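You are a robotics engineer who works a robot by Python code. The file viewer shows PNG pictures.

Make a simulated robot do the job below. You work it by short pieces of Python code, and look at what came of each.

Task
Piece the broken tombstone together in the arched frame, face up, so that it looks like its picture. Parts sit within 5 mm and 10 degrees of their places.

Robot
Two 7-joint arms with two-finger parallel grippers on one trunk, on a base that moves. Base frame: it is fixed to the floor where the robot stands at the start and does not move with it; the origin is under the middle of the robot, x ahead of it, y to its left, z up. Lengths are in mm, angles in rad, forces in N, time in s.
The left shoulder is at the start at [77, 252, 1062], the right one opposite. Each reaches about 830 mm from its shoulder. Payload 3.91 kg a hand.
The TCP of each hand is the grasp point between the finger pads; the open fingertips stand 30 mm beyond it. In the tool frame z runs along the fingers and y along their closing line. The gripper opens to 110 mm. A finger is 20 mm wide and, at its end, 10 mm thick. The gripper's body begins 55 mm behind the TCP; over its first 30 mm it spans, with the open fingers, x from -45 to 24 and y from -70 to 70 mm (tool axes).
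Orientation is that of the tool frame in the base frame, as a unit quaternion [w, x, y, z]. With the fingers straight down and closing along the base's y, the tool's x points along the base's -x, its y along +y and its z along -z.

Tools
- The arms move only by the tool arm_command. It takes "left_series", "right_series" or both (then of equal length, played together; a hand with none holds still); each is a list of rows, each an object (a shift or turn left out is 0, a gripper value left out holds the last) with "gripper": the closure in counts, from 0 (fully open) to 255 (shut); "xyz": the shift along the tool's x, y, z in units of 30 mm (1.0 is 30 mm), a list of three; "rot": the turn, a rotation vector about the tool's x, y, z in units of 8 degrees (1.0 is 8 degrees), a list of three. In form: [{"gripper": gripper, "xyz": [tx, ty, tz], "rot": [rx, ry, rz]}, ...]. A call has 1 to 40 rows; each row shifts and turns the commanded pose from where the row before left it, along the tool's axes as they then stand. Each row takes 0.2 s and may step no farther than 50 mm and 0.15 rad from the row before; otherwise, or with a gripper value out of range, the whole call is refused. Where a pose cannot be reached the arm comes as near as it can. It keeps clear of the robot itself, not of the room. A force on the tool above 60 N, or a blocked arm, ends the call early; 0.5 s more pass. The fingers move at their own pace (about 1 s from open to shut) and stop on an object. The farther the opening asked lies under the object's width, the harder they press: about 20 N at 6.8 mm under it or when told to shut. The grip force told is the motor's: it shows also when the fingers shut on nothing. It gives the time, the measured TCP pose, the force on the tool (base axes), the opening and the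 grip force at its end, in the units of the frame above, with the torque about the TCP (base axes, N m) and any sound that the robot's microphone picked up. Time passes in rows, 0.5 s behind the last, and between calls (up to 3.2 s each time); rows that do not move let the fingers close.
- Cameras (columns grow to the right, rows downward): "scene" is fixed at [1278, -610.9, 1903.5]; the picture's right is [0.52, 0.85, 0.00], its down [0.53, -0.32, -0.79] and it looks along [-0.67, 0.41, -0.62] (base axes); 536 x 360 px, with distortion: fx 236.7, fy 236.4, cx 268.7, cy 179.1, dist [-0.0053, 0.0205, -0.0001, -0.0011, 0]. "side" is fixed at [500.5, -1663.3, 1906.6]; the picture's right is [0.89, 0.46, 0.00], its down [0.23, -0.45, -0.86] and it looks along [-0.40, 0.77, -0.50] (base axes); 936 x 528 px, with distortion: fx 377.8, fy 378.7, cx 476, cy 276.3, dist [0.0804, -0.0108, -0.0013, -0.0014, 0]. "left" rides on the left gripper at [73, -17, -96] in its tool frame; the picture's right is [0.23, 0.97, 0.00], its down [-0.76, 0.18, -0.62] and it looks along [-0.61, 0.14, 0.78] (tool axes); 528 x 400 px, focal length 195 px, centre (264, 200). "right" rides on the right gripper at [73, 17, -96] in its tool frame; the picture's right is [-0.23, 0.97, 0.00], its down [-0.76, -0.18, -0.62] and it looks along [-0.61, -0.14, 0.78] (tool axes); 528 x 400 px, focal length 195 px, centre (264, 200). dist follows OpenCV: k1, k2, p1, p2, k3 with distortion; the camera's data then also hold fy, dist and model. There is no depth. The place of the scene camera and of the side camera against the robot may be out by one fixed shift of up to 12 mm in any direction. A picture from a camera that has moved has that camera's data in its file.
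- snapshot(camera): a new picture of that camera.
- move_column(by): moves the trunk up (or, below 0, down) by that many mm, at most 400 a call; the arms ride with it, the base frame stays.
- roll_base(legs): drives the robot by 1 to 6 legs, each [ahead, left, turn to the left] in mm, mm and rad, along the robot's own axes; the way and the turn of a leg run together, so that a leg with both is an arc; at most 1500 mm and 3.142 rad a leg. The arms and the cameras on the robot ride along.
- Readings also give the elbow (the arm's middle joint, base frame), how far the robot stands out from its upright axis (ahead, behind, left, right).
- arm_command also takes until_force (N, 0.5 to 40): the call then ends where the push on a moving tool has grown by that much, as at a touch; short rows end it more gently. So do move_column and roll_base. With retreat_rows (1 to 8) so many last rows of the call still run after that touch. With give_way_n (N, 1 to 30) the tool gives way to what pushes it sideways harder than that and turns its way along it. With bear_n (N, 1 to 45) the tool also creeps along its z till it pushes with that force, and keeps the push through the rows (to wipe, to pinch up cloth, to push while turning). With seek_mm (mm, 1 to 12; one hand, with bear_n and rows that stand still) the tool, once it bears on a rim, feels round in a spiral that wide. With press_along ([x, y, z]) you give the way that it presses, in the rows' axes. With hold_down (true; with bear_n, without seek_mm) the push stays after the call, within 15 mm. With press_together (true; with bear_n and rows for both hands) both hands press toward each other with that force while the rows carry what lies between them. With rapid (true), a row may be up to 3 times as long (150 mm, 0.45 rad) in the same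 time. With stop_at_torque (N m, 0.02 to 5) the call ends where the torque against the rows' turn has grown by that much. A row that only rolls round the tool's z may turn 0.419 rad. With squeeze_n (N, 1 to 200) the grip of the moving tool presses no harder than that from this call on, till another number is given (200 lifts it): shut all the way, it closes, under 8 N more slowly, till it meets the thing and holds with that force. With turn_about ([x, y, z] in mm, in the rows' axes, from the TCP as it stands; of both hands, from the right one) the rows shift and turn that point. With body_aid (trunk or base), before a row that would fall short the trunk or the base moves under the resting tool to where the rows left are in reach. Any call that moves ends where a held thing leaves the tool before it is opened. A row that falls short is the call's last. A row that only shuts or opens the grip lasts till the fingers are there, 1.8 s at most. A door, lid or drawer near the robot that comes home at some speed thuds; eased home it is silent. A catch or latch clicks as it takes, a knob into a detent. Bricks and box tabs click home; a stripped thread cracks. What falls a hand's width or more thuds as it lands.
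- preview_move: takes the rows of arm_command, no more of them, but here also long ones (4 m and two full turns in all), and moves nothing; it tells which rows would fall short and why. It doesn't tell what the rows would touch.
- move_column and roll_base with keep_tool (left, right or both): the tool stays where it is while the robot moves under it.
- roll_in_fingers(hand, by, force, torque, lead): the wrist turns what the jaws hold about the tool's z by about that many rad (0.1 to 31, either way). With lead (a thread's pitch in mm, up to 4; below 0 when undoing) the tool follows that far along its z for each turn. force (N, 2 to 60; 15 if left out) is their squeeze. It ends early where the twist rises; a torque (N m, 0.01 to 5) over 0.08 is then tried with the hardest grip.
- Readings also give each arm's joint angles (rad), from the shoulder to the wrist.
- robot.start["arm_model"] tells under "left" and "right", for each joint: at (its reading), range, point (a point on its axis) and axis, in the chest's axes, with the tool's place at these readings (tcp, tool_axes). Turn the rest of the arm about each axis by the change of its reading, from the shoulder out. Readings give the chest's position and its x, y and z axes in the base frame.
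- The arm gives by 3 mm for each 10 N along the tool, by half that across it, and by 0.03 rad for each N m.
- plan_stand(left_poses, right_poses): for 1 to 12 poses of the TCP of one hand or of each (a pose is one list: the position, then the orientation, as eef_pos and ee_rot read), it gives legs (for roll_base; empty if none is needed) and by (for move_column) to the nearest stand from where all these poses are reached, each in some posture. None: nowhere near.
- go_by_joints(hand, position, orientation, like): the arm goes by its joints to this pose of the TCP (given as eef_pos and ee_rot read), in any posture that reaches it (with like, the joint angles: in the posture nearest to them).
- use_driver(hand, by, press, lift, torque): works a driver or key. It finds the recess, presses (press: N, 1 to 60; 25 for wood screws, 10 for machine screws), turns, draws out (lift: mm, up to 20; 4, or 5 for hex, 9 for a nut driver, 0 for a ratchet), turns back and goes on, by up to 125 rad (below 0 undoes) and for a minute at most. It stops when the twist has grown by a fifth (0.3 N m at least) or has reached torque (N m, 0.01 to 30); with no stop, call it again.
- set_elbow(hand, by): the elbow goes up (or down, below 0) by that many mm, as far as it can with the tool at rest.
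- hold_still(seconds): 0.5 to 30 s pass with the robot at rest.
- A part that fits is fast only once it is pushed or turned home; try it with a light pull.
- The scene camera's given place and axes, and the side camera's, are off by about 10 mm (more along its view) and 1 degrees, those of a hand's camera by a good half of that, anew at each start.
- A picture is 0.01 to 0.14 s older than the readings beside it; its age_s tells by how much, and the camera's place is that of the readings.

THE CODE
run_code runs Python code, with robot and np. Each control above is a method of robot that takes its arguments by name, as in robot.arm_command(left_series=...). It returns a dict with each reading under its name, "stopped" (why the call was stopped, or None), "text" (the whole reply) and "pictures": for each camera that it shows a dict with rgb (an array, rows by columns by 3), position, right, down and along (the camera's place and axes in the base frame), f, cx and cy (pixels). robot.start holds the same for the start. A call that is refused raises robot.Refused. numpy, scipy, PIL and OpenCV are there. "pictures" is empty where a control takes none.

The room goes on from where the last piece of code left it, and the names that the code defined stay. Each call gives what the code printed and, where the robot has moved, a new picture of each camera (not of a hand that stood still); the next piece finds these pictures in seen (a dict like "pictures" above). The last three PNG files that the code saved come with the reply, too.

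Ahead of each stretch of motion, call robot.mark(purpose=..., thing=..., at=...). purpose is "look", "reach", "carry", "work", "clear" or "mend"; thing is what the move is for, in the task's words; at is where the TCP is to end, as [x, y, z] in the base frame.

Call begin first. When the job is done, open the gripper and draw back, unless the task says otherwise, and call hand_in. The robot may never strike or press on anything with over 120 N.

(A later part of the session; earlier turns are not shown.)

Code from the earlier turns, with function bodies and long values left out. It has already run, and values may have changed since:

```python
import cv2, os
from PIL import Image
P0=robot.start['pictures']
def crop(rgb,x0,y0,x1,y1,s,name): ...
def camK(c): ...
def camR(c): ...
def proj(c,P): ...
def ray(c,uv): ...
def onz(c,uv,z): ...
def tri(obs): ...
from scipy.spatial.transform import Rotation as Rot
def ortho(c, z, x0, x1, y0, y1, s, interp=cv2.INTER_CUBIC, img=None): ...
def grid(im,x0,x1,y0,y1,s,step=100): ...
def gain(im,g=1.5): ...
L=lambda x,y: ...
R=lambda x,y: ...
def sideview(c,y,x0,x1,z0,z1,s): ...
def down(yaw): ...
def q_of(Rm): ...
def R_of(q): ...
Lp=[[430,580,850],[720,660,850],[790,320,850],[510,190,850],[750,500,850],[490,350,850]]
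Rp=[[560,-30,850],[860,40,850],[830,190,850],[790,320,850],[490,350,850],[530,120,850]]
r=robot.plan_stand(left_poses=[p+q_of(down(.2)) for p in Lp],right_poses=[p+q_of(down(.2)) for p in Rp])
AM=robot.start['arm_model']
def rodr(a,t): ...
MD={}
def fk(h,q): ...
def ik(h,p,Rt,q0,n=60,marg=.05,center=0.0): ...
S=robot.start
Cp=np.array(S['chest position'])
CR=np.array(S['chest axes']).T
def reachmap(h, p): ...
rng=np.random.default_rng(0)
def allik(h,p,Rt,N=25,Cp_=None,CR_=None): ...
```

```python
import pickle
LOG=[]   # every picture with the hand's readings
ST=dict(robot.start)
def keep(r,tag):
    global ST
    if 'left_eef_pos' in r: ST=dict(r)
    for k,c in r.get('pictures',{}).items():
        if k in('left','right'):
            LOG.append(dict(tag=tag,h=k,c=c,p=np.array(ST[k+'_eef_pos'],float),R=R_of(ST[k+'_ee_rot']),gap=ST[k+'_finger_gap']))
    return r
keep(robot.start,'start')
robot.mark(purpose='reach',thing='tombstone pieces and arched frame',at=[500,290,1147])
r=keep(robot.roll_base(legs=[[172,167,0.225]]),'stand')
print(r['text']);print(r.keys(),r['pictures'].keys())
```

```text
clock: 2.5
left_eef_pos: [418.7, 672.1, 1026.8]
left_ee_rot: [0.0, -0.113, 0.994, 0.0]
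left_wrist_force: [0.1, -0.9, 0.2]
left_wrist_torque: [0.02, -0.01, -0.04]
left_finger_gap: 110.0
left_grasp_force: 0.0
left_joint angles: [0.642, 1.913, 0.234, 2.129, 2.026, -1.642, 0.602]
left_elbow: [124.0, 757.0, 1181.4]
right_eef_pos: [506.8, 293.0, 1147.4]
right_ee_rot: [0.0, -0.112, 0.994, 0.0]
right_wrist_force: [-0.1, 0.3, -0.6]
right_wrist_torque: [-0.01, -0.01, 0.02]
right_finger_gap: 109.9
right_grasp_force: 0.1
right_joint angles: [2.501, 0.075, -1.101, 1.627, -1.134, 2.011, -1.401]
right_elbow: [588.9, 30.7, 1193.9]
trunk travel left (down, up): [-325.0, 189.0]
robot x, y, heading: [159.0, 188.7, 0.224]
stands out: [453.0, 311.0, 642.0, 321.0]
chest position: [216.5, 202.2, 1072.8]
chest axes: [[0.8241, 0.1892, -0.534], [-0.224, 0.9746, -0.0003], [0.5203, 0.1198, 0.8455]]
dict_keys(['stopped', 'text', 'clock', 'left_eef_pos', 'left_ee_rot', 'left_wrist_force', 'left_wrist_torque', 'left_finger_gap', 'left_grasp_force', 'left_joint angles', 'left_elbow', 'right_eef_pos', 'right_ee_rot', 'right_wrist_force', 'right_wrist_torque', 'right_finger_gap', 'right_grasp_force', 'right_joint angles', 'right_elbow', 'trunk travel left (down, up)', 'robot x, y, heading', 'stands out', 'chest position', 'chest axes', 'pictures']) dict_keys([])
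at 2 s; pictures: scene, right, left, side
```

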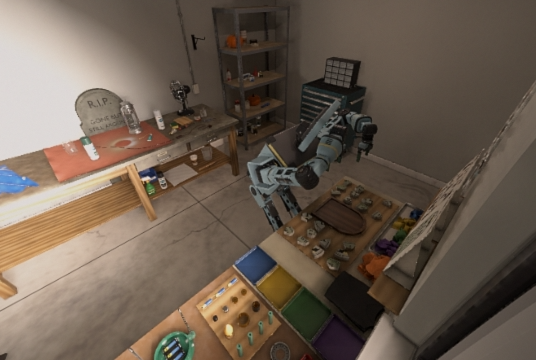

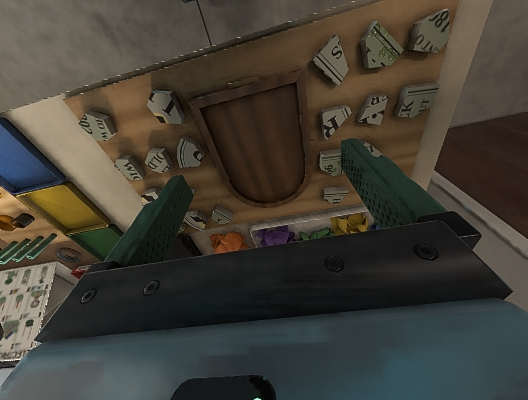

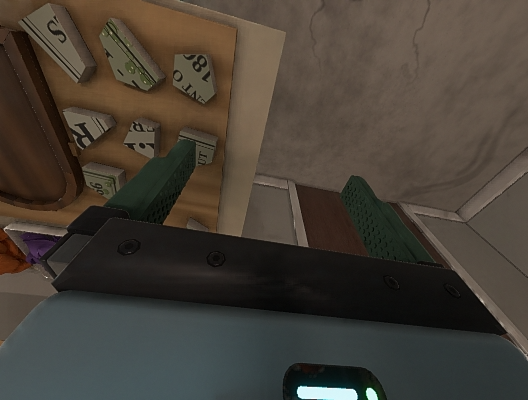

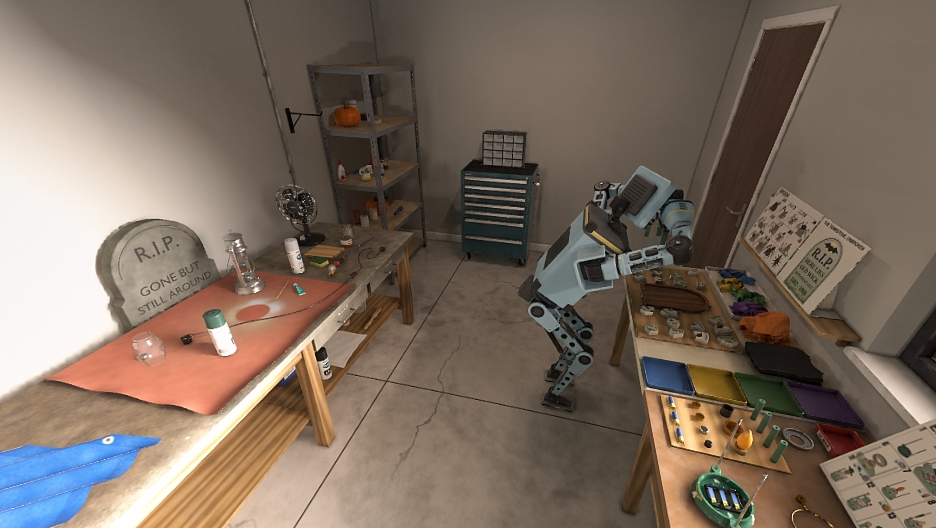

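```python
HD=0.225;OW=np.array([159.,188.7,0]);RW=Rot.from_euler('z',HD).as_matrix()
def toW(p): return (np.asarray(p,float)-OW)@RW
def toB(p): return np.asarray(p,float)@RW.T+OW
def camW(c):
    d=dict(c);d['position']=toW(c['position'])
    for k in('right','down','along'): d[k]=np.asarray(c[k])@RW
    return d
keep({'pictures':seen},'stand')
for e in LOG:
    c=e['c'];print(e['h'],(e['R'].T@(c['position']-e['p'])).round(2),(camR(c)@e['R']).round(4).tolist())
B=(250,750,-400,400,1.5)
Image.fromarray(grid(gain(ortho(camW(seen['right']),820,*B)),*B)).save('a.png')
Image.fromarray(grid(gain(ortho(camW(seen['left']),820,*B)),*B)).save('b.png')
def pose(h): return toW(ST[h+'_eef_pos']),RW.T@R_of(ST[h+'_ee_rot'])
def yaw_of(Rm): return np.arctan2(-Rm[1,0]-Rm[0,1],-Rm[0,0]+Rm[1,1])
def rows_from(p0,R0,poses,grip=None):
    rows=[];p=np.array(p0,float);Rm=R0.copy()
    for i,(pn,Rn) in enumerate(poses):
        row={'xyz':[float(x) for x in Rm.T@(pn-p)/30],'rot':[float(x) for x in Rot.from_matrix(Rm.T@Rn).as_rotvec()/np.radians(8)]}
        if grip is not None and grip[i] is not None: row['gripper']=int(grip[i])
        rows.append(row);p=np.array(pn,float);Rm=Rn
    return rows
def ease(n):
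    # trapezoid speed, n steps
    k=min(3,n/2.);t=(np.arange(n)+.5);v=np.minimum(1,np.minimum(t,n-t)/k+.08)
    return np.cumsum(v)/v.sum()
def line(p0,R0,p1,R1,dyaw=None,n=None,vmax=40,wmax=.135):
    p0=np.array(p0,float);p1=np.array(p1,float)
    if dyaw is None: dyaw=(yaw_of(R1)-yaw_of(R0)+np.pi)%(2*np.pi)-np.pi
    rest=Rot.from_matrix(R0.T@Rot.from_euler('z',-dyaw).as_matrix()@R1).as_rotvec()
    ang=np.hypot(dyaw,np.linalg.norm(rest))
    if n is None:
        n=1
        while np.diff(np.r_[0,ease(n)]).max()*max(np.linalg.norm(p1-p0)/vmax,ang/wmax)>1: n+=1
    return [(p0+(p1-p0)*s,Rot.from_euler('z',dyaw*s).as_matrix()@R0@Rot.from_rotvec(rest*s).as_matrix()) for s in ease(n)]
print(pose('left'),pose('right'))
pl,Rl=pose('left');pr,Rr=pose('right')
rl=rows_from(pl,Rl,line(pl,Rl,[410,225,925],down(0),n=12));rr=rows_from(pr,Rr,line(pr,Rr,[410,-225,925],down(0),n=12))
r=robot.preview_move(left_series=rl,right_series=rr);print(r)
```

```text
right [ 72.66  15.65 -94.85] [[-0.229, 0.9734, -0.0014], [-0.7603, -0.1797, -0.6242], [-0.6079, -0.142, 0.7812]]
left [ 72.13 -16.36 -95.73] [[0.2247, 0.9744, 0.0033], [-0.7621, 0.1779, -0.6225], [-0.6073, 0.1373, 0.7826]]
right [ 71.79  16.69 -93.8 ] [[-0.225, 0.9744, -0.0009], [-0.7621, -0.1766, -0.6228], [-0.6071, -0.1395, 0.7823]]
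left [ 71.54 -16.98 -96.4 ] [[0.2268, 0.9739, 0.0005], [-0.7615, 0.1777, -0.6233], [-0.6071, 0.141, 0.782]]
(array([ 361.00364506,  413.27474911, 1026.8       ]), array([[-0.99999903, -0.00139225,  0.        ],
       [-0.00139225,  0.99999903,  0.        ],
       [ 0.        ,  0.        , -1.        ]])) (array([ 362.30338401,   24.07463262, 1147.4       ]), array([[-9.99999823e-01,  5.94369970e-04,  0.00000000e+00],
       [ 5.94369970e-04,  9.99999823e-01,  0.00000000e+00],
       [ 0.00000000e+00,  0.00000000e+00, -1.00000000e+00]]))
{'stopped': None, 'text': 'every row is in reach', 'every row is in reach': '', 'pictures': {}}
at 2 s; pictures: scene, side, a.png, b.png
```

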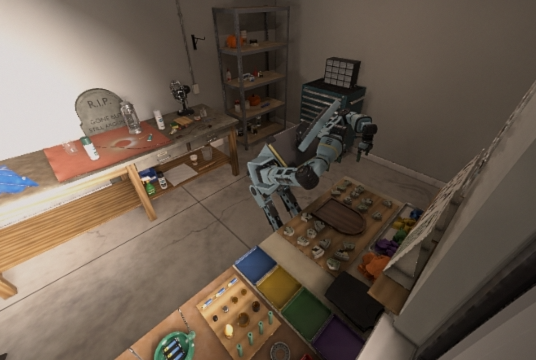

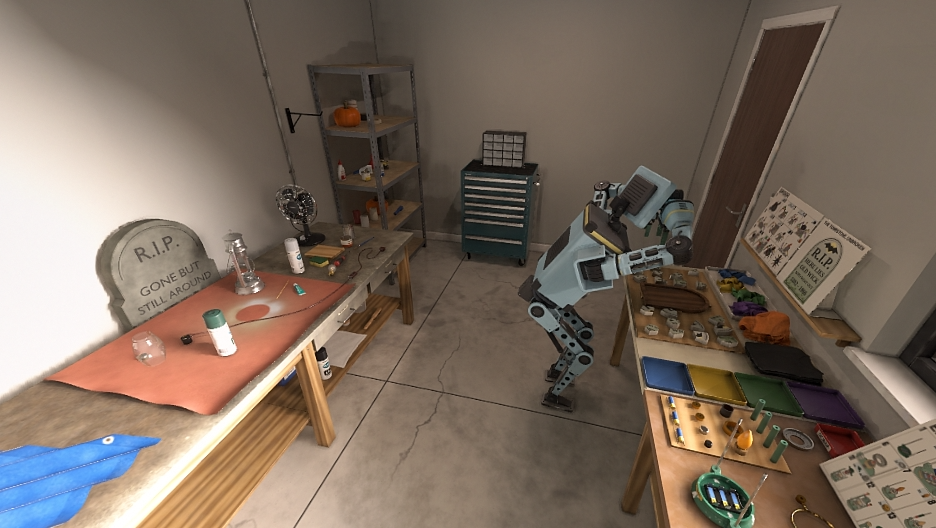

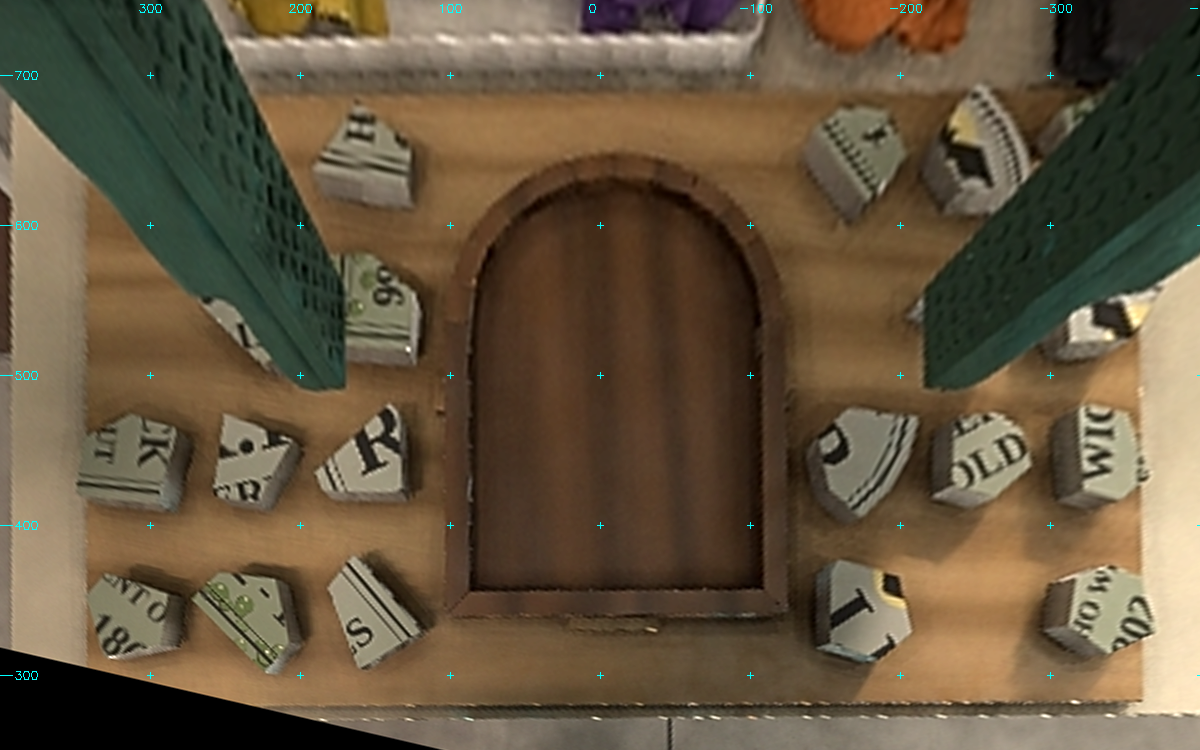

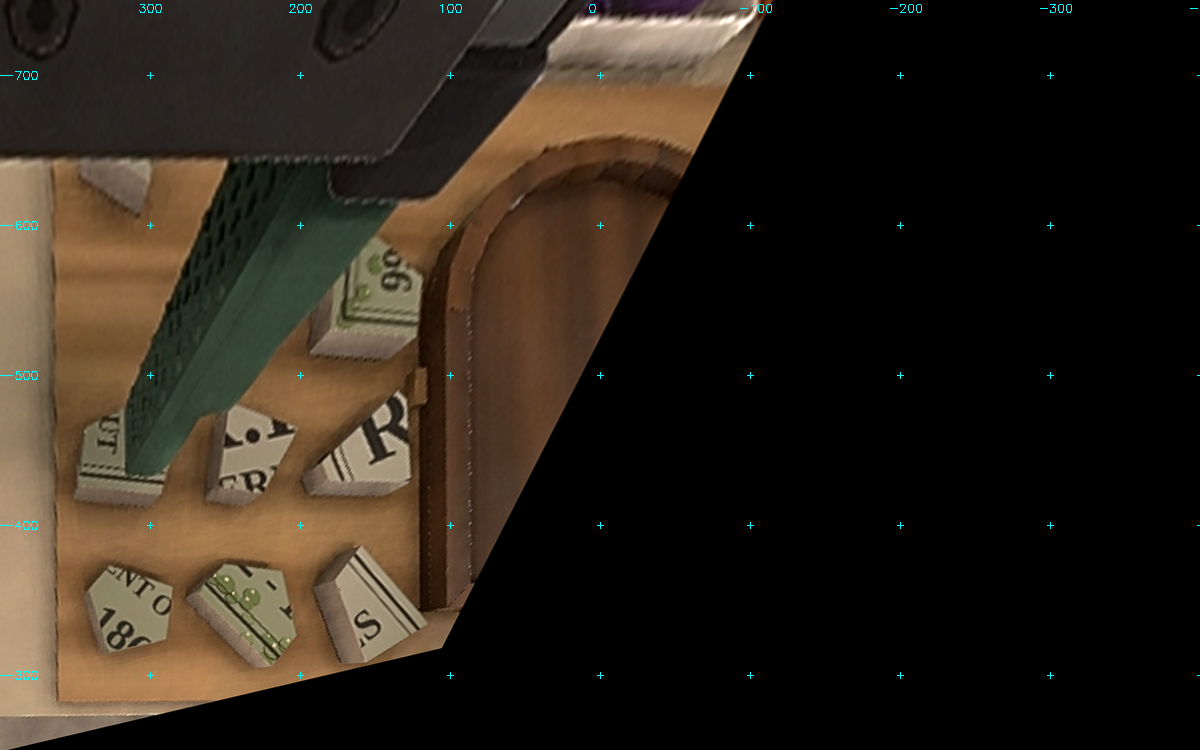

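```python
r=robot.snapshot(camera='left');print(r['text'],r.keys(),r['pictures']['left']['position'],seen['left']['position'] if 'left' in seen else None)
MOUNT0={'left':(np.array([73,-17,-96.]),np.array([[0.2268,0.9739,0],[-0.7615,0.1777,-0.6233],[-0.6071,0.1410,0.782]])),
        'right':(np.array([73,17,-96.]),np.array([[-0.2268,0.9739,0],[-0.7615,-0.1777,-0.6233],[-0.6071,-0.1410,0.782]]))}
def camat(h,p,Rm,M=None):
    t,Rc=(M or MOUNT0)[h];A=Rc@Rm.T
    return dict(position=np.asarray(p,float)+Rm@t,right=A[0],down=A[1],along=A[2],f=194.8,cx=264.,cy=200.)
MASKOPEN={}
for h,poly in {'left':[(0,340),(45,275),(42,258),(68,232),(90,205),(105,205),(150,155),(165,153),(180,138),(198,139),(197,172),(166,224),(372,252),(338,196),(348,175),(362,174),(383,200),(395,205),(440,260),(470,265),(528,350),(528,400),(0,400)],
               'right':[(0,390),(38,335),(70,275),(100,260),(135,210),(160,195),(172,175),(186,174),(195,196),(168,258),(372,226),(338,170),(340,139),(358,137),(375,153),(390,155),(445,210),(460,212),(482,234),(478,250),(528,310),(528,400),(0,400)]}.items():
    m=np.zeros((400,528),np.uint8);cv2.fillPoly(m,[np.array(poly,np.int32)],1);MASKOPEN[h]=cv2.dilate(m,np.ones((5,5),np.uint8))
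FIELD={'left':[(343,315),(343,235),(343,152),(447,318),(447,232),(447,152),(552,235),(552,148),(655,318),(655,155)],
       'right':[(343,-177),(343,-338),(447,-175),(447,-255),(447,-338),(552,-250),(552,-338),(655,-172),(655,-255),(655,-338)]}
th=np.linspace(0,2*np.pi,12,endpoint=False);CIRC=np.c_[np.cos(th),np.sin(th),0*th]
def quality(h,p,yaw):
    c=camat(h,p,down(yaw));out=[]
    for u,v in FIELD[h]:
        uv=proj(c,np.array([u,v,820.])+36*CIRC)
        if (uv<3).any() or (uv[:,0]>524).any() or (uv[:,1]>396).any() or MASKOPEN[h][uv[:,1].astype(int),uv[:,0].astype(int)].any(): out.append(0);continue
        d=uv-uv.mean(0);out.append(np.linalg.svd(d,compute_uv=False)[1]/np.sqrt(6)/36)
    return np.array(out)
best={}
for h,sg in(('left',1),('right',-1)):
    C=[(u,sg*v,z,y) for u in range(400,661,20) for v in range(120,321,25) for z in(905,935,965) for y in (0,-.4,-.8,-1.2,-1.57,.4,.8) if np.hypot(u-77,v-252)<590]
    Q=np.array([quality(h,c[:3],c[3]) for c in C]);C=np.array(C)
    bs=(0,)
    for trial in range(60):
        idx=list(rng.integers(len(C),size=3))
        for it in range(9):
            k=it%3;o=[idx[j] for j in range(3) if j!=k]
            q=np.maximum(Q,Q[o].max(0));ys=np.c_[C[:,3],np.tile(C[o,3],(len(C),1))]
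            sc=q.min(1)+.5*q.mean(1)+.15*np.minimum(np.ptp(ys,axis=1),1.2)-.05*np.abs(ys).min(1)
            idx[k]=sc.argmax()
        if sc.max()>bs[0]: bs=(sc.max(),C[idx],Q[idx].round(2))
    print(h,*bs,sep='\n');best[h]=bs
```

```text
taken dict_keys(['stopped', 'text', 'taken', 'pictures']) [ 352.8  639.5 1123.2] [ 352.8  639.5 1123.2]
left
1.4428052549421924
[[ 4.00e+02  1.70e+02  9.05e+02  0.00e+00]
 [ 5.20e+02  2.20e+02  9.05e+02  4.00e-01]
 [ 6.40e+02  1.95e+02  9.05e+02 -8.00e-01]]
[[0.88 1.1  1.3  0.   0.68 0.77 0.   0.   0.   0.  ]
 [0.   0.   0.   0.84 1.2  0.   0.81 0.   0.   0.  ]
 [0.   0.   0.   0.   0.   0.   0.   1.12 1.1  0.8 ]]
right
1.4576061054644984
[[ 4.40e+02 -2.20e+02  9.05e+02  8.00e-01]
 [ 5.20e+02 -2.95e+02  9.35e+02 -8.00e-01]
 [ 6.60e+02 -3.20e+02  9.05e+02 -8.00e-01]]
[[1.17 0.   0.81 1.03 1.14 0.   0.68 0.   0.   0.  ]
 [0.   0.9  0.   0.   0.82 0.94 0.69 0.83 0.   0.  ]
 [0.   0.   0.   0.   0.   0.   1.05 0.   1.27 0.92]]
at 2 s; pictures: none, as the robot has not moved
```

```python
def both(tl,tr,tag,check=True):
    pl,Rl=pose('left');pr,Rr=pose('right')
    n=max(len(line(pl,Rl,tl[:3],down(tl[3]))),len(line(pr,Rr,tr[:3],down(tr[3]))))
    rl=rows_from(pl,Rl,line(pl,Rl,tl[:3],down(tl[3]),n=n));rr=rows_from(pr,Rr,line(pr,Rr,tr[:3],down(tr[3]),n=n))
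    t=robot.preview_move(left_series=rl,right_series=rr)['text']
    if 'every row is in reach' not in t: print(t);return None
    r=robot.arm_command(left_series=rl,right_series=rr);keep(r,tag);return r
robot.mark(purpose='look',thing='tombstone pieces',at=toB([400,175,905]).tolist())
r=both((400,175,905,0),(440,-220,905,.8),'s1');print(r['text']);print(pose('left'),pose('right'))
S1=r
```

```text
clock: 5.3
left_eef_pos: [511.2, 448.9, 906.2]
left_ee_rot: [0.0, -0.113, 0.994, 0.0]
left_wrist_force: [0.1, 0.2, -0.2]
left_wrist_torque: [0.02, -0.01, 0.02]
left_finger_gap: 110.0
left_grasp_force: 0.0
left_joint angles: [-0.349, 2.464, 0.942, 2.232, 1.883, -1.143, 1.325]
left_elbow: [353.9, 685.9, 1214.9]
right_eef_pos: [639.3, 72.1, 904.8]
right_ee_rot: [0.0, -0.492, 0.871, 0.002]
right_wrist_force: [0.2, -0.5, 0.3]
right_wrist_torque: [0.01, 0.01, -0.03]
right_finger_gap: 109.9
right_grasp_force: 0.1
right_joint angles: [2.129, 0.909, -1.456, 2.108, -1.513, 1.667, -2.74]
right_elbow: [568.6, -226.9, 1063.5]
left joints allow a turn about the tool's z of: [4.363, -1.745]
right joints allow a turn about the tool's z of: [5.76, -0.175]
trunk travel left (down, up): [-325.0, 189.0]
robot x, y, heading: [159.2, 188.9, 0.226]
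stands out: [501.0, 312.0, 518.0, 563.0]
chest position: [216.5, 202.1, 1072.3]
chest axes: [[0.8239, 0.1895, -0.5342], [-0.2241, 0.9746, 0.0], [0.5206, 0.1197, 0.8454]]
(array([401.37475994, 175.06336592, 906.2       ]), array([[-0.99999903, -0.00139225,  0.        ],
       [-0.00139225,  0.99999903,  0.        ],
       [ 0.        ,  0.        , -1.        ]])) (array([ 442.1794078 , -220.81897862,  904.8       ]), array([[-0.6942843 , -0.71969995, -0.00114028],
       [-0.71969816,  0.69427651,  0.00383254],
       [-0.00196661,  0.00348153, -0.99999201]]))
at 5 s; pictures: scene, right, left, side
```

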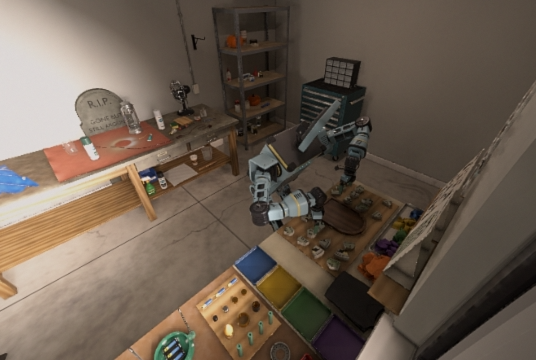

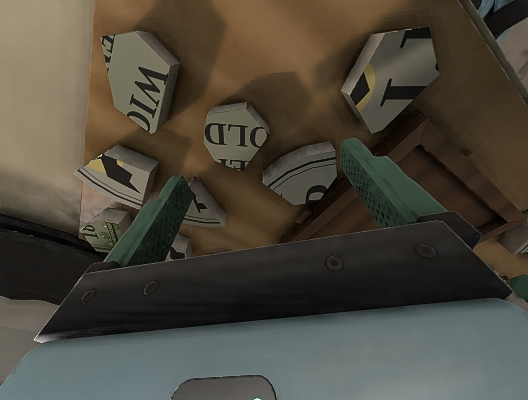

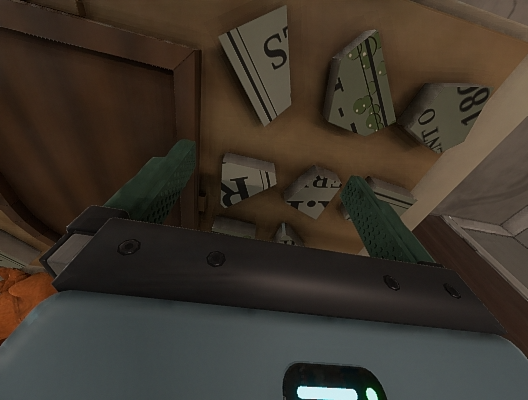

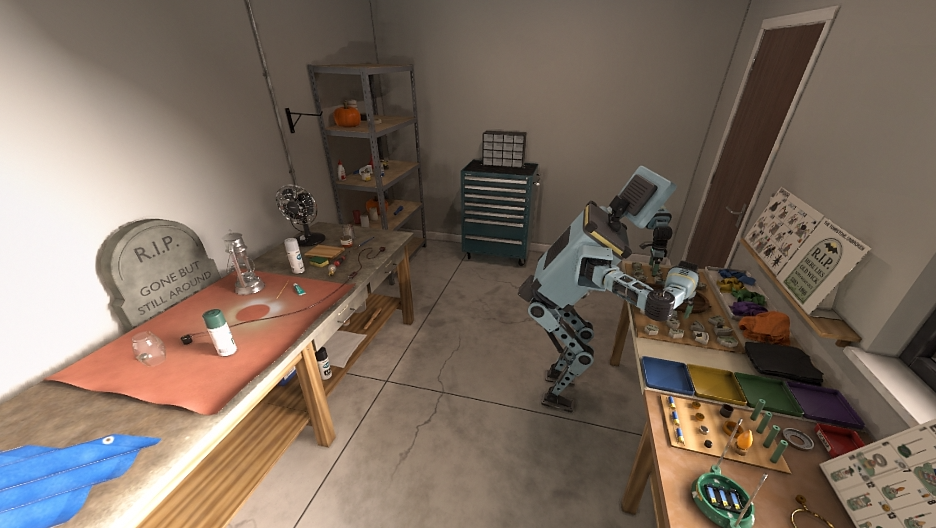

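```python
for h in('left','right'): print(h,seen[h]['position']-S1['pictures'][h]['position'],np.abs(camR(seen[h])-camR(S1['pictures'][h])).max(),seen[h]['age_s'])
keep({'pictures':seen},'s1b')
robot.mark(purpose='look',thing='tombstone pieces',at=toB([520,220,905]).tolist())
r=both((520,220,905,.3),(510,-290,935,-.7),'s2');print(r['text']);print(pose('left'),pose('right'))
S2=r
```

```text
Traceback (most recent call last):
  File "code11", line 1, in <module>
    for h in('left','right'): print(h,seen[h]['position']-S1['pictures'][h]['position'],np.abs(camR(seen[h])-camR(S1['pictures'][h])).max(),seen[h]['age_s'])
                                                          ~~~~~~~~~~~~~~^^^
KeyError: 'left'
at 5 s; pictures: none, as the robot has not moved
```

```python
print(S1['pictures'].keys(),[(e['tag'],e['h']) for e in LOG])
def snap(h,tag):
    r=robot.snapshot(camera=h);keep(r,tag);return LOG[-1]
keep({'pictures':seen},'s1')
robot.mark(purpose='look',thing='tombstone pieces',at=toB([520,220,905]).tolist())
r=both((520,220,905,.3),(510,-290,935,-.7),'s2');print(r['text']);print(pose('left'),pose('right'))
S2=r
a=snap('left','s2now');b=snap('right','s2now')
```

```text
dict_keys([]) [('start', 'right'), ('start', 'left'), ('stand', 'right'), ('stand', 'left')]
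clock: 8.5
left_eef_pos: [615.3, 517.9, 904.5]
left_ee_rot: [0.0, -0.259, 0.966, 0.001]
left_wrist_force: [-0.7, -0.4, -0.5]
left_wrist_torque: [-0.03, -0.01, -0.03]
left_finger_gap: 110.0
left_grasp_force: 0.0
left_joint angles: [-0.527, 2.457, 1.012, 1.787, 1.894, -1.276, 1.248]
left_elbow: [377.4, 694.2, 1175.1]
right_eef_pos: [719.5, 20.4, 935.4]
right_ee_rot: [0.002, 0.234, 0.972, -0.002]
right_wrist_force: [0.2, -0.3, -0.6]
right_wrist_torque: [0.0, 0.02, -0.03]
right_finger_gap: 109.9
right_grasp_force: 0.1
right_joint angles: [2.185, 0.948, -1.457, 1.826, -1.504, 1.719, -1.559]
right_elbow: [558.1, -236.9, 1076.7]
left joints allow a turn about the tool's z of: [4.189, -1.745]
right joints allow a turn about the tool's z of: [4.538, -1.396]
trunk travel left (down, up): [-325.0, 189.0]
robot x, y, heading: [159.1, 188.9, 0.226]
stands out: [574.0, 311.0, 522.0, 575.0]
chest position: [215.6, 203.5, 1074.4]
chest axes: [[0.8249, 0.1896, -0.5324], [-0.2241, 0.9746, -0.0001], [0.5189, 0.1194, 0.8465]]
(array([518.24516547, 219.09878701, 904.5       ]), array([[-9.55658081e-01, -2.94478568e-01, -7.38842714e-05],
       [-2.94478122e-01,  9.55656132e-01,  1.99839569e-03],
       [-5.17876745e-04,  1.93154029e-03, -9.99998000e-01]])) (array([ 508.82329627, -289.10896419,  935.4       ]), array([[-0.76645208,  0.64229897,  0.00180214],
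       [ 0.64228336,  0.76644851, -0.00536344],
       [-0.00482618, -0.00295333, -0.99998399]]))
at 8 s; pictures: scene, right, left, side
```

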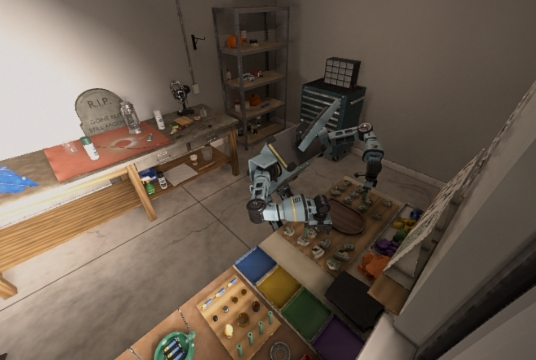

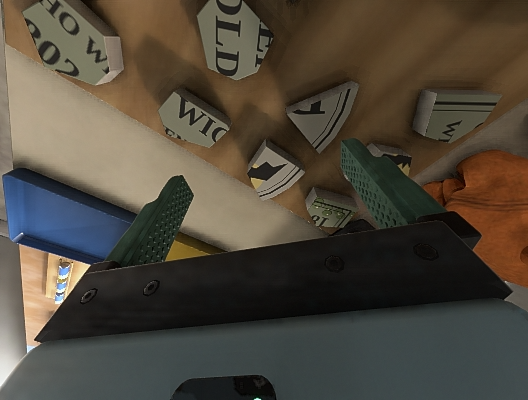

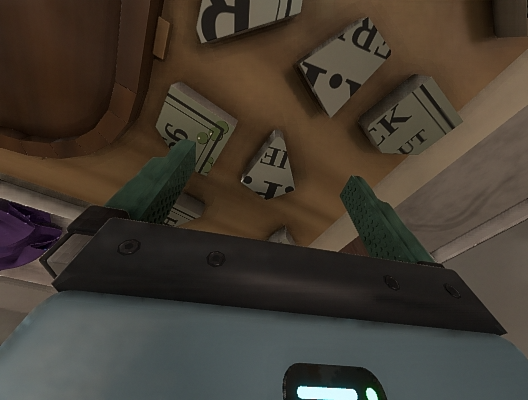

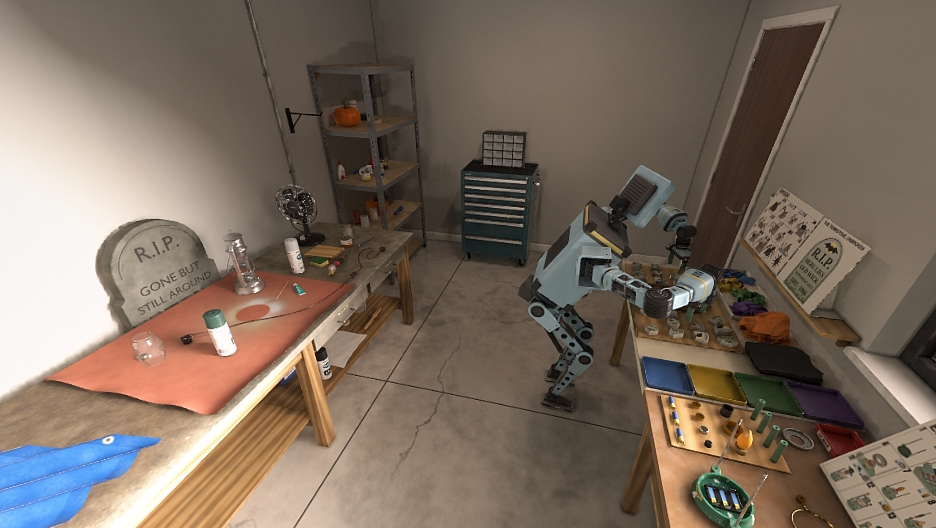

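```python
for h,e in(('left',a),('right',b)): print(h,seen[h]['position']-e['c']['position'],np.abs(camR(seen[h])-camR(e['c'])).max(),seen[h]['age_s'],np.abs(seen[h]['rgb'].astype(float)-e['c']['rgb']).mean())
keep({'pictures':seen},'s2')
robot.mark(purpose='look',thing='tombstone pieces',at=toB([640,195,905]).tolist())
r=both((640,190,905,-.8),(650,-315,912,-.8),'s3');print(r['text']);print(pose('left'),pose('right'))
S3=r
a=snap('left','s3now');b=snap('right','s3now')
```

```text
left [0. 0. 0.] 0.0 0.045 2.3005381944444445
right [0. 0. 0.] 0.0 0.016 5.63328125
left hand would fall short: row 7, 8, 9, 10 (row 7: joint 2 at its end (1 is at the shoulder); short by 6.0 mm and 0.052 rad; another posture of the arm reaches the last pose; with body_aid the robot looks for a place from which the rows are in reach)
Traceback (most recent call last):
  File "code13", line 4, in <module>
    r=both((640,190,905,-.8),(650,-315,912,-.8),'s3');print(r['text']);print(pose('left'),pose('right'))
                                                            ~^^^^^^^^
TypeError: 'NoneType' object is not subscriptable
at 8 s; pictures: scene, side
```

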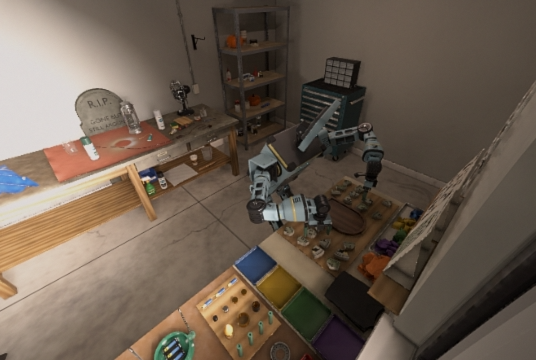

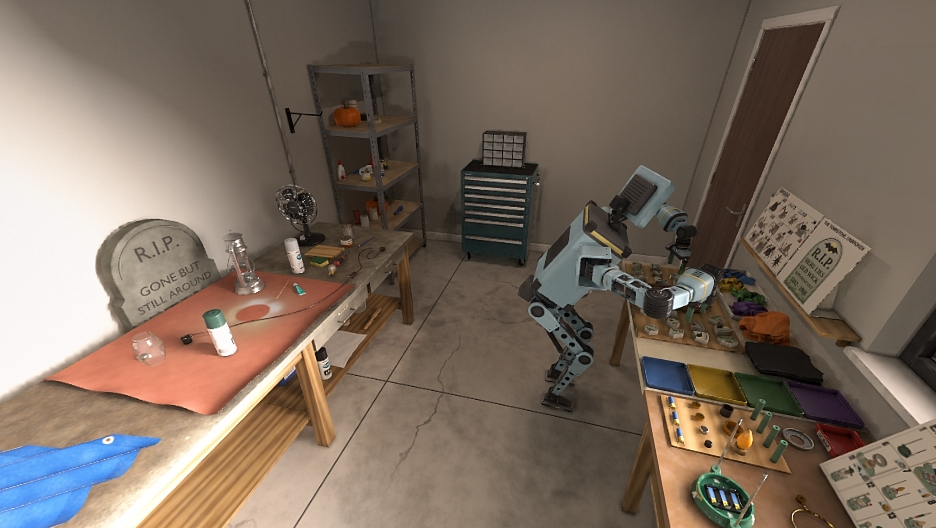

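```python
CpW=np.array([60.4,0.5,1073.3]);CRW=Rot.from_matrix(CR).as_matrix()
def fkW(h,q):
    p,Rm,pts,ax=fk(h,q);return CRW@p+CpW,CRW@Rm,pts@CRW.T+CpW
def ikW(h,p,Rm,q0,**k): return ik(h,CRW.T@(np.array(p,float)-CpW),CRW.T@Rm,q0,**k)
ql=np.array(ST['left_joint angles'])
for q0 in ([2.3,.4,-1.8,1.2,1.8,-1.4,.3],[2.1,.3,-1.5,1.2,1.6,-1.5,.3]):
    qt,ok=ikW('left',[640,190,915],down(-.8),q0);print(qt.round(2),ok,fkW('left',qt)[2][3].round())
    for s in np.linspace(0,1,9):
        p,Rm,pts=fkW('left',ql+(qt-ql)*s);print('  ',p.round(),Rm[:,2].round(2),pts[3].round())
```

```text
[ 2.33  0.43 -1.8   1.16  1.79 -1.51 -0.1 ] True [ 387.  366. 1117.]
   [523. 219. 904.] [-0.  0. -1.] [ 328.  443. 1175.]
   [533. 404. 961.] [ 0.1   0.09 -0.99] [ 237.  510. 1204.]
   [485. 539. 964.] [ 0.13  0.03 -0.99] [ 152.  558. 1175.]
   [443. 591. 903.] [ 0.15 -0.15 -0.98] [ 108.  583. 1103.]
   [451. 556. 824.] [ 0.14 -0.36 -0.92] [ 121.  581. 1022.]
   [502. 458. 778.] [ 0.05 -0.52 -0.86] [185. 554. 968.]
   [560. 340. 786.] [-0.07 -0.52 -0.85] [273. 505. 967.]
   [605. 242. 834.] [-0.12 -0.33 -0.93] [ 351.  441. 1022.]
   [640. 190. 915.] [-0. -0. -1.] [ 387.  366. 1117.]
[ 2.19  0.45 -1.53  1.16  1.59 -1.65 -0.08] True [ 390.  369. 1081.]
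   [523. 219. 904.] [-0.  0. -1.] [ 328.  443. 1175.]
   [536. 401. 964.] [ 0.11  0.1  -0.99] [ 239.  509. 1203.]
   [490. 539. 973.] [ 0.14  0.07 -0.99] [ 157.  557. 1175.]
   [445. 601. 919.] [ 0.14 -0.07 -0.99] [ 111.  582. 1106.]
   [446. 580. 840.] [ 0.13 -0.27 -0.95] [ 118.  582. 1025.]
   [494. 494. 787.] [ 0.05 -0.43 -0.9 ] [175. 557. 965.]
   [556. 377. 788.] [-0.05 -0.45 -0.89] [261. 509. 953.]
   [607. 268. 835.] [-0.1  -0.3  -0.95] [342. 445. 996.]
   [640. 190. 915.] [ 0.  0. -1.] [ 390.  369. 1081.]
at 8 s; pictures: none, as the robot has not moved
```

```python
def pathinfo(h,qa,qb,n=21):
    P=[];tz=[];low=[]
    for s in np.linspace(0,1,n):
        p,Rm,pts=fkW(h,qa+(qb-qa)*s);P.append(p);tz.append(Rm[2,2])
        low.append(min((p+Rm@np.array([0,y,30]))[2] for y in(-65,65)))
    P=np.array(P);d=P[-1]-P[0];t=np.clip((P-P[0])@d/(d@d),0,1)
    return P[:,2].min(),min(low),np.linalg.norm(P-P[0]-t[:,None]*d,axis=1).max(),np.degrees(np.arccos(-max(tz)))
for tgt,yaw in (([640,190,915],-.8),([640,260,930],-.8),([640,330,930],-.8),([600,350,960],-.8)):
  for q1 in(2.4,2.6,2.8,2.9):
    qt,ok=ikW('left',tgt,down(yaw),[q1,.4,-1.8-(q1-2.33)*1.7,1.2,1.8+(q1-2.33)*1.2,-1.4+(q1-2.33),0])
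    if ok: print(tgt,qt.round(2),np.round(pathinfo('left',ql,qt)))
```

```text
[640, 190, 915] [ 2.4   0.41 -1.94  1.16  1.9  -1.44 -0.12] [771. 710. 374.  36.]
[640, 190, 915] [ 2.55  0.34 -2.24  1.16  2.16 -1.29 -0.19] [759. 695. 361.  43.]
[640, 190, 915] [ 2.64  0.24 -2.48  1.16  2.4  -1.18 -0.29] [748. 682. 348.  50.]
[640, 190, 915] [ 2.65  0.23 -2.51  1.16  2.43 -1.17 -0.31] [746. 680. 346.  51.]
[640, 260, 930] [ 2.44  0.54 -1.95  1.18  1.89 -1.47 -0.23] [788. 729. 381.  32.]
[640, 260, 930] [ 2.58  0.47 -2.27  1.18  2.14 -1.32 -0.3 ] [771. 707. 366.  39.]
[640, 260, 930] [ 2.68  0.37 -2.52  1.18  2.37 -1.21 -0.4 ] [755. 689. 355.  46.]
[640, 260, 930] [ 2.68  0.37 -2.51  1.18  2.37 -1.21 -0.4 ] [755. 689. 356.  46.]
[640, 330, 930] [ 2.44  0.65 -1.97  1.14  1.88 -1.49 -0.37] [791. 733. 348.  28.]
[640, 330, 930] [ 2.59  0.57 -2.29  1.14  2.12 -1.35 -0.43] [770. 708. 339.  35.]
[640, 330, 930] [ 2.68  0.49 -2.52  1.14  2.31 -1.25 -0.51] [752. 687. 333.  41.]
[640, 330, 930] [ 2.68  0.49 -2.52  1.14  2.31 -1.25 -0.51] [752. 687. 333.  41.]
[600, 350, 960] [ 2.54  0.79 -1.97  1.34  1.87 -1.54 -0.31] [837. 782. 299.  26.]
[600, 350, 960] [ 2.73  0.7  -2.32  1.34  2.09 -1.37 -0.38] [815. 754. 289.  33.]
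[600, 350, 960] [ 2.81  0.62 -2.52  1.34  2.24 -1.28 -0.45] [800. 736. 284.  38.]
[600, 350, 960] [ 2.82  0.62 -2.52  1.34  2.24 -1.28 -0.45] [800. 736. 284.  38.]
at 8 s; pictures: none, as the robot has not moved
```

```python
from scipy.optimize import minimize,least_squares
qt,ok=ikW('left',[640,190,915],down(-.8),[2.1,.3,-1.5,1.2,1.6,-1.5,.3]);print(qt.round(2))
def cost(qm):
    a=pathinfo('left',ql,qm,11);b=pathinfo('left',qm,qt,11);p,Rm,_=fkW('left',qm)
    return max(0,875-a[1])+max(0,882-b[1])+max(0,a[2]-120)+max(0,b[2]-120)+.5*(a[3]+b[3])+.05*(np.linalg.norm(p-[520,220,905])+np.linalg.norm(p-[640,190,915]))+20*np.abs(qm-(ql+qt)/2).sum()*.2
res=[]
for q0 in([1.9,1.57,-1.4,1.6,1.7,-1.5,.6],[2.2,1.4,-1.6,1.6,1.7,-1.5,.6],[1.,1.57,-.3,1.6,1.7,-1.5,.6]):
    o=minimize(cost,q0,method='Powell',options=dict(maxfev=1500,xtol=1e-2,ftol=1e-3));res.append(o)
    print(o.fun,o.x.round(2),fkW('left',o.x)[0].round(),np.round(pathinfo('left',ql,o.x)),np.round(pathinfo('left',o.x,qt)))
```

```text
[ 2.19  0.45 -1.53  1.16  1.59 -1.65 -0.08]
65.77963664980858 [ 2.89  1.39 -2.03  1.82  1.82 -1.93  0.58] [ 408.  479. 1002.] [904. 874. 121.  16.] [915. 885.  68.   7.]
53.14064423570868 [ 2.33  1.43 -1.44  2.05  1.74 -1.84  0.58] [405. 426. 980.] [904. 874. 121.  15.] [915. 885.  40.   1.]
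48.84230031536788 [ 1.75  1.27 -0.72  2.09  1.72 -1.96  0.58] [414. 378. 992.] [904. 874. 122.  11.] [915. 882.   9.  11.]
at 8 s; pictures: none, as the robot has not moved
```

```python
qm=np.array([2.15,1.33,-1.2,2.05,1.72,-1.88,.58])
pm,Rm_,_=fkW('left',qm);print(pm.round(),Rm_[:,2].round(2),np.round(pathinfo('left',ql,qm)),np.round(pathinfo('left',qm,qt)))
assert pathinfo('left',ql,qm)[1]>868
robot.mark(purpose='look',thing='tombstone pieces',at=toB([640,190,905]).tolist())
r=robot.go_by_joints(hand='left',position=toB(pm).tolist(),orientation=q_of(RW@Rm_),like=qm.tolist());keep(r,'via');print(r['text'])
if abs(ST['left_joint angles'][1]-1.33)<.2 and r['stopped'] is None:
    r=both((640,190,905,-.8),(650,-315,912,-.8),'s3')
    if r: print(r['text']);print(pose('left'),pose('right'));a=snap('left','s3now');b=snap('right','s3now')
```

```text
[423. 395. 993.] [ 0.05  0.01 -1.  ] [904. 874. 134.  14.] [915. 885.  24.   4.]
clock: 14.7
left_eef_pos: [482.0, 669.0, 992.7]
left_ee_rot: [0.024, -0.031, 0.999, 0.008]
left_wrist_force: [0.4, -0.8, 0.4]
left_wrist_torque: [0.01, -0.02, -0.01]
left_finger_gap: 110.0
left_grasp_force: 0.0
left_joint angles: [2.07, 1.316, -1.108, 2.04, 1.705, -1.902, 0.576]
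left_elbow: [212.5, 783.0, 1067.7]
right_eef_pos: [719.4, 20.3, 935.2]
right_ee_rot: [0.0, 0.234, 0.972, -0.003]
right_wrist_force: [0.6, 0.5, 1.3]
right_wrist_torque: [0.02, -0.04, -0.03]
right_finger_gap: 109.9
right_grasp_force: 0.0
right_joint angles: [2.189, 0.948, -1.456, 1.826, -1.503, 1.723, -1.559]
right_elbow: [558.9, -236.9, 1077.1]
trunk travel left (down, up): [-325.0, 189.0]
robot x, y, heading: [159.2, 188.9, 0.226]
stands out: [565.0, 311.0, 640.0, 575.0]
chest position: [215.5, 201.9, 1072.3]
chest axes: [[0.8241, 0.1895, -0.5338], [-0.2241, 0.9746, 0.0], [0.5202, 0.1196, 0.8456]]
clock: 17.4
left_eef_pos: [742.2, 515.6, 905.2]
left_ee_rot: [-0.004, 0.281, 0.96, -0.001]
left_wrist_force: [-0.6, -0.1, -0.1]
left_wrist_torque: [0.03, 0.02, -0.02]
left_finger_gap: 110.0
left_grasp_force: 0.0
left_joint angles: [2.051, 0.414, -1.311, 1.136, 1.408, -1.752, -0.099]
left_elbow: [457.2, 627.3, 1047.1]
right_eef_pos: [862.7, 27.5, 913.6]
right_ee_rot: [0.003, 0.285, 0.958, 0.004]
right_wrist_force: [-0.2, 0.2, 0.3]
right_wrist_torque: [-0.01, -0.02, -0.01]
right_finger_gap: 109.9
right_grasp_force: 0.0
right_joint angles: [2.154, 0.634, -1.484, 1.096, -1.599, 1.662, -1.874]
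right_elbow: [605.8, -143.9, 1073.1]
left joints allow a turn about the tool's z of: [2.793, -3.142]
right joints allow a turn about the tool's z of: [4.887, -1.047]
trunk travel left (down, up): [-325.0, 189.0]
robot x, y, heading: [159.2, 188.9, 0.226]
stands out: [709.0, 311.0, 436.0, 492.0]
chest position: [216.2, 201.6, 1075.5]
chest axes: [[0.8256, 0.1898, -0.5314], [-0.2241, 0.9746, -0.0001], [0.5179, 0.1192, 0.8471]]
(array([641.43339302, 188.54456321, 905.2       ]), array([[-0.70060783,  0.71350218, -0.00795648],
       [ 0.71351108,  0.70064062,  0.00215733],
       [ 0.00711389, -0.00416559, -0.99996602]])) (array([ 649.99786757, -314.13675709,  913.6       ]), array([[-0.69430989,  0.71961783,  0.00916306],
       [ 0.71966779,  0.69430695,  0.00401679],
       [-0.00347142,  0.00938325, -0.99994995]]))
at 17 s; pictures: scene, right, left, side
```

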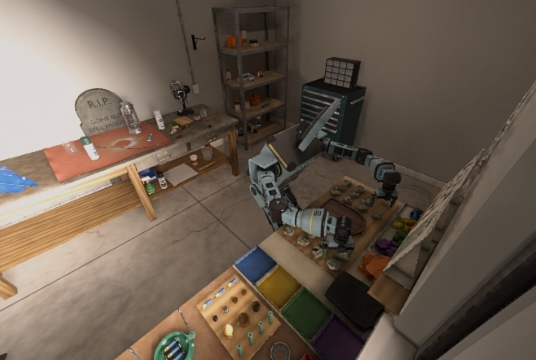

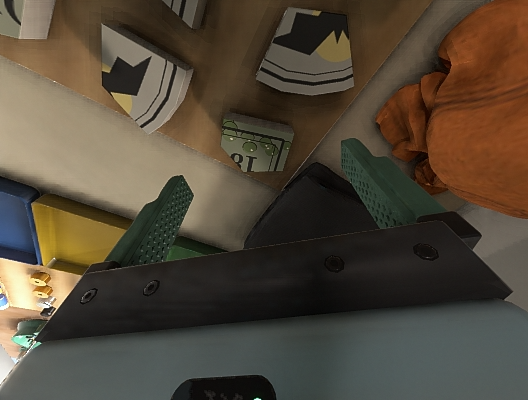

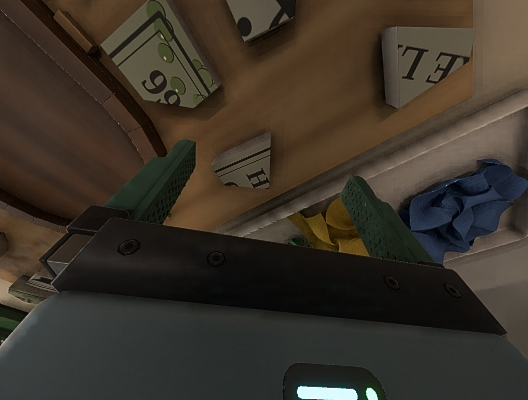

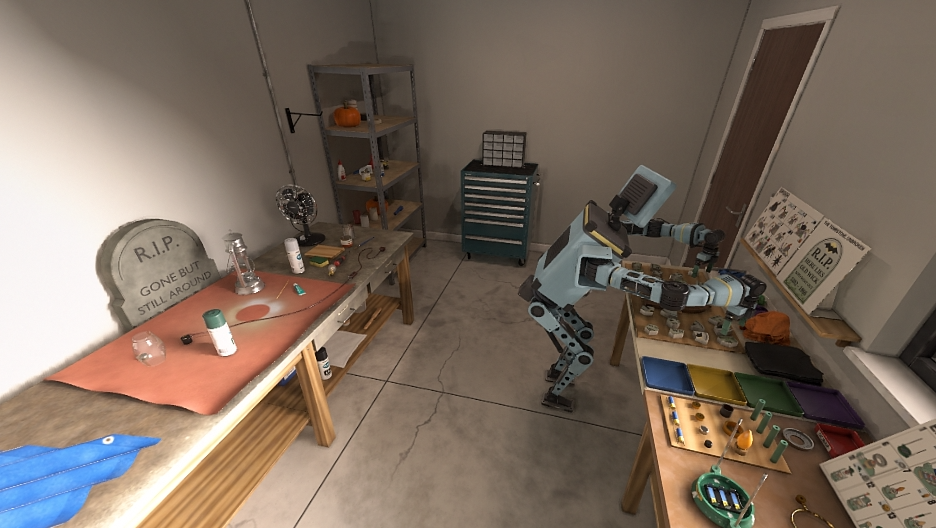

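```python
keep({'pictures':seen},'s3')
V={(e['tag'],e['h']):e for e in LOG}
print(list(V))
def norm_im(im,p=99.3):
    g=235/np.percentile(im.max(2),p);return gain(im,g)
ims=[]
for h,(y0,y1) in(('left',(60,380)),('right',(-400,-80))):
    row=[]
    for t in('s1','s2','s3'):
        B=(290,720,y0,y1,1.6)
        row.append(grid(gain(ortho(camW(V[t,h]['c']),824,*B),1.9),*B))
    Image.fromarray(np.hstack(row)).save(h+'.png')
```

```text
[('start', 'right'), ('start', 'left'), ('stand', 'right'), ('stand', 'left'), ('s1', 'right'), ('s1', 'left'), ('s2now', 'left'), ('s2now', 'right'), ('s2', 'right'), ('s2', 'left'), ('s3now', 'left'), ('s3now', 'right'), ('s3', 'right'), ('s3', 'left')]
at 17 s; pictures: left.png, right.png
```

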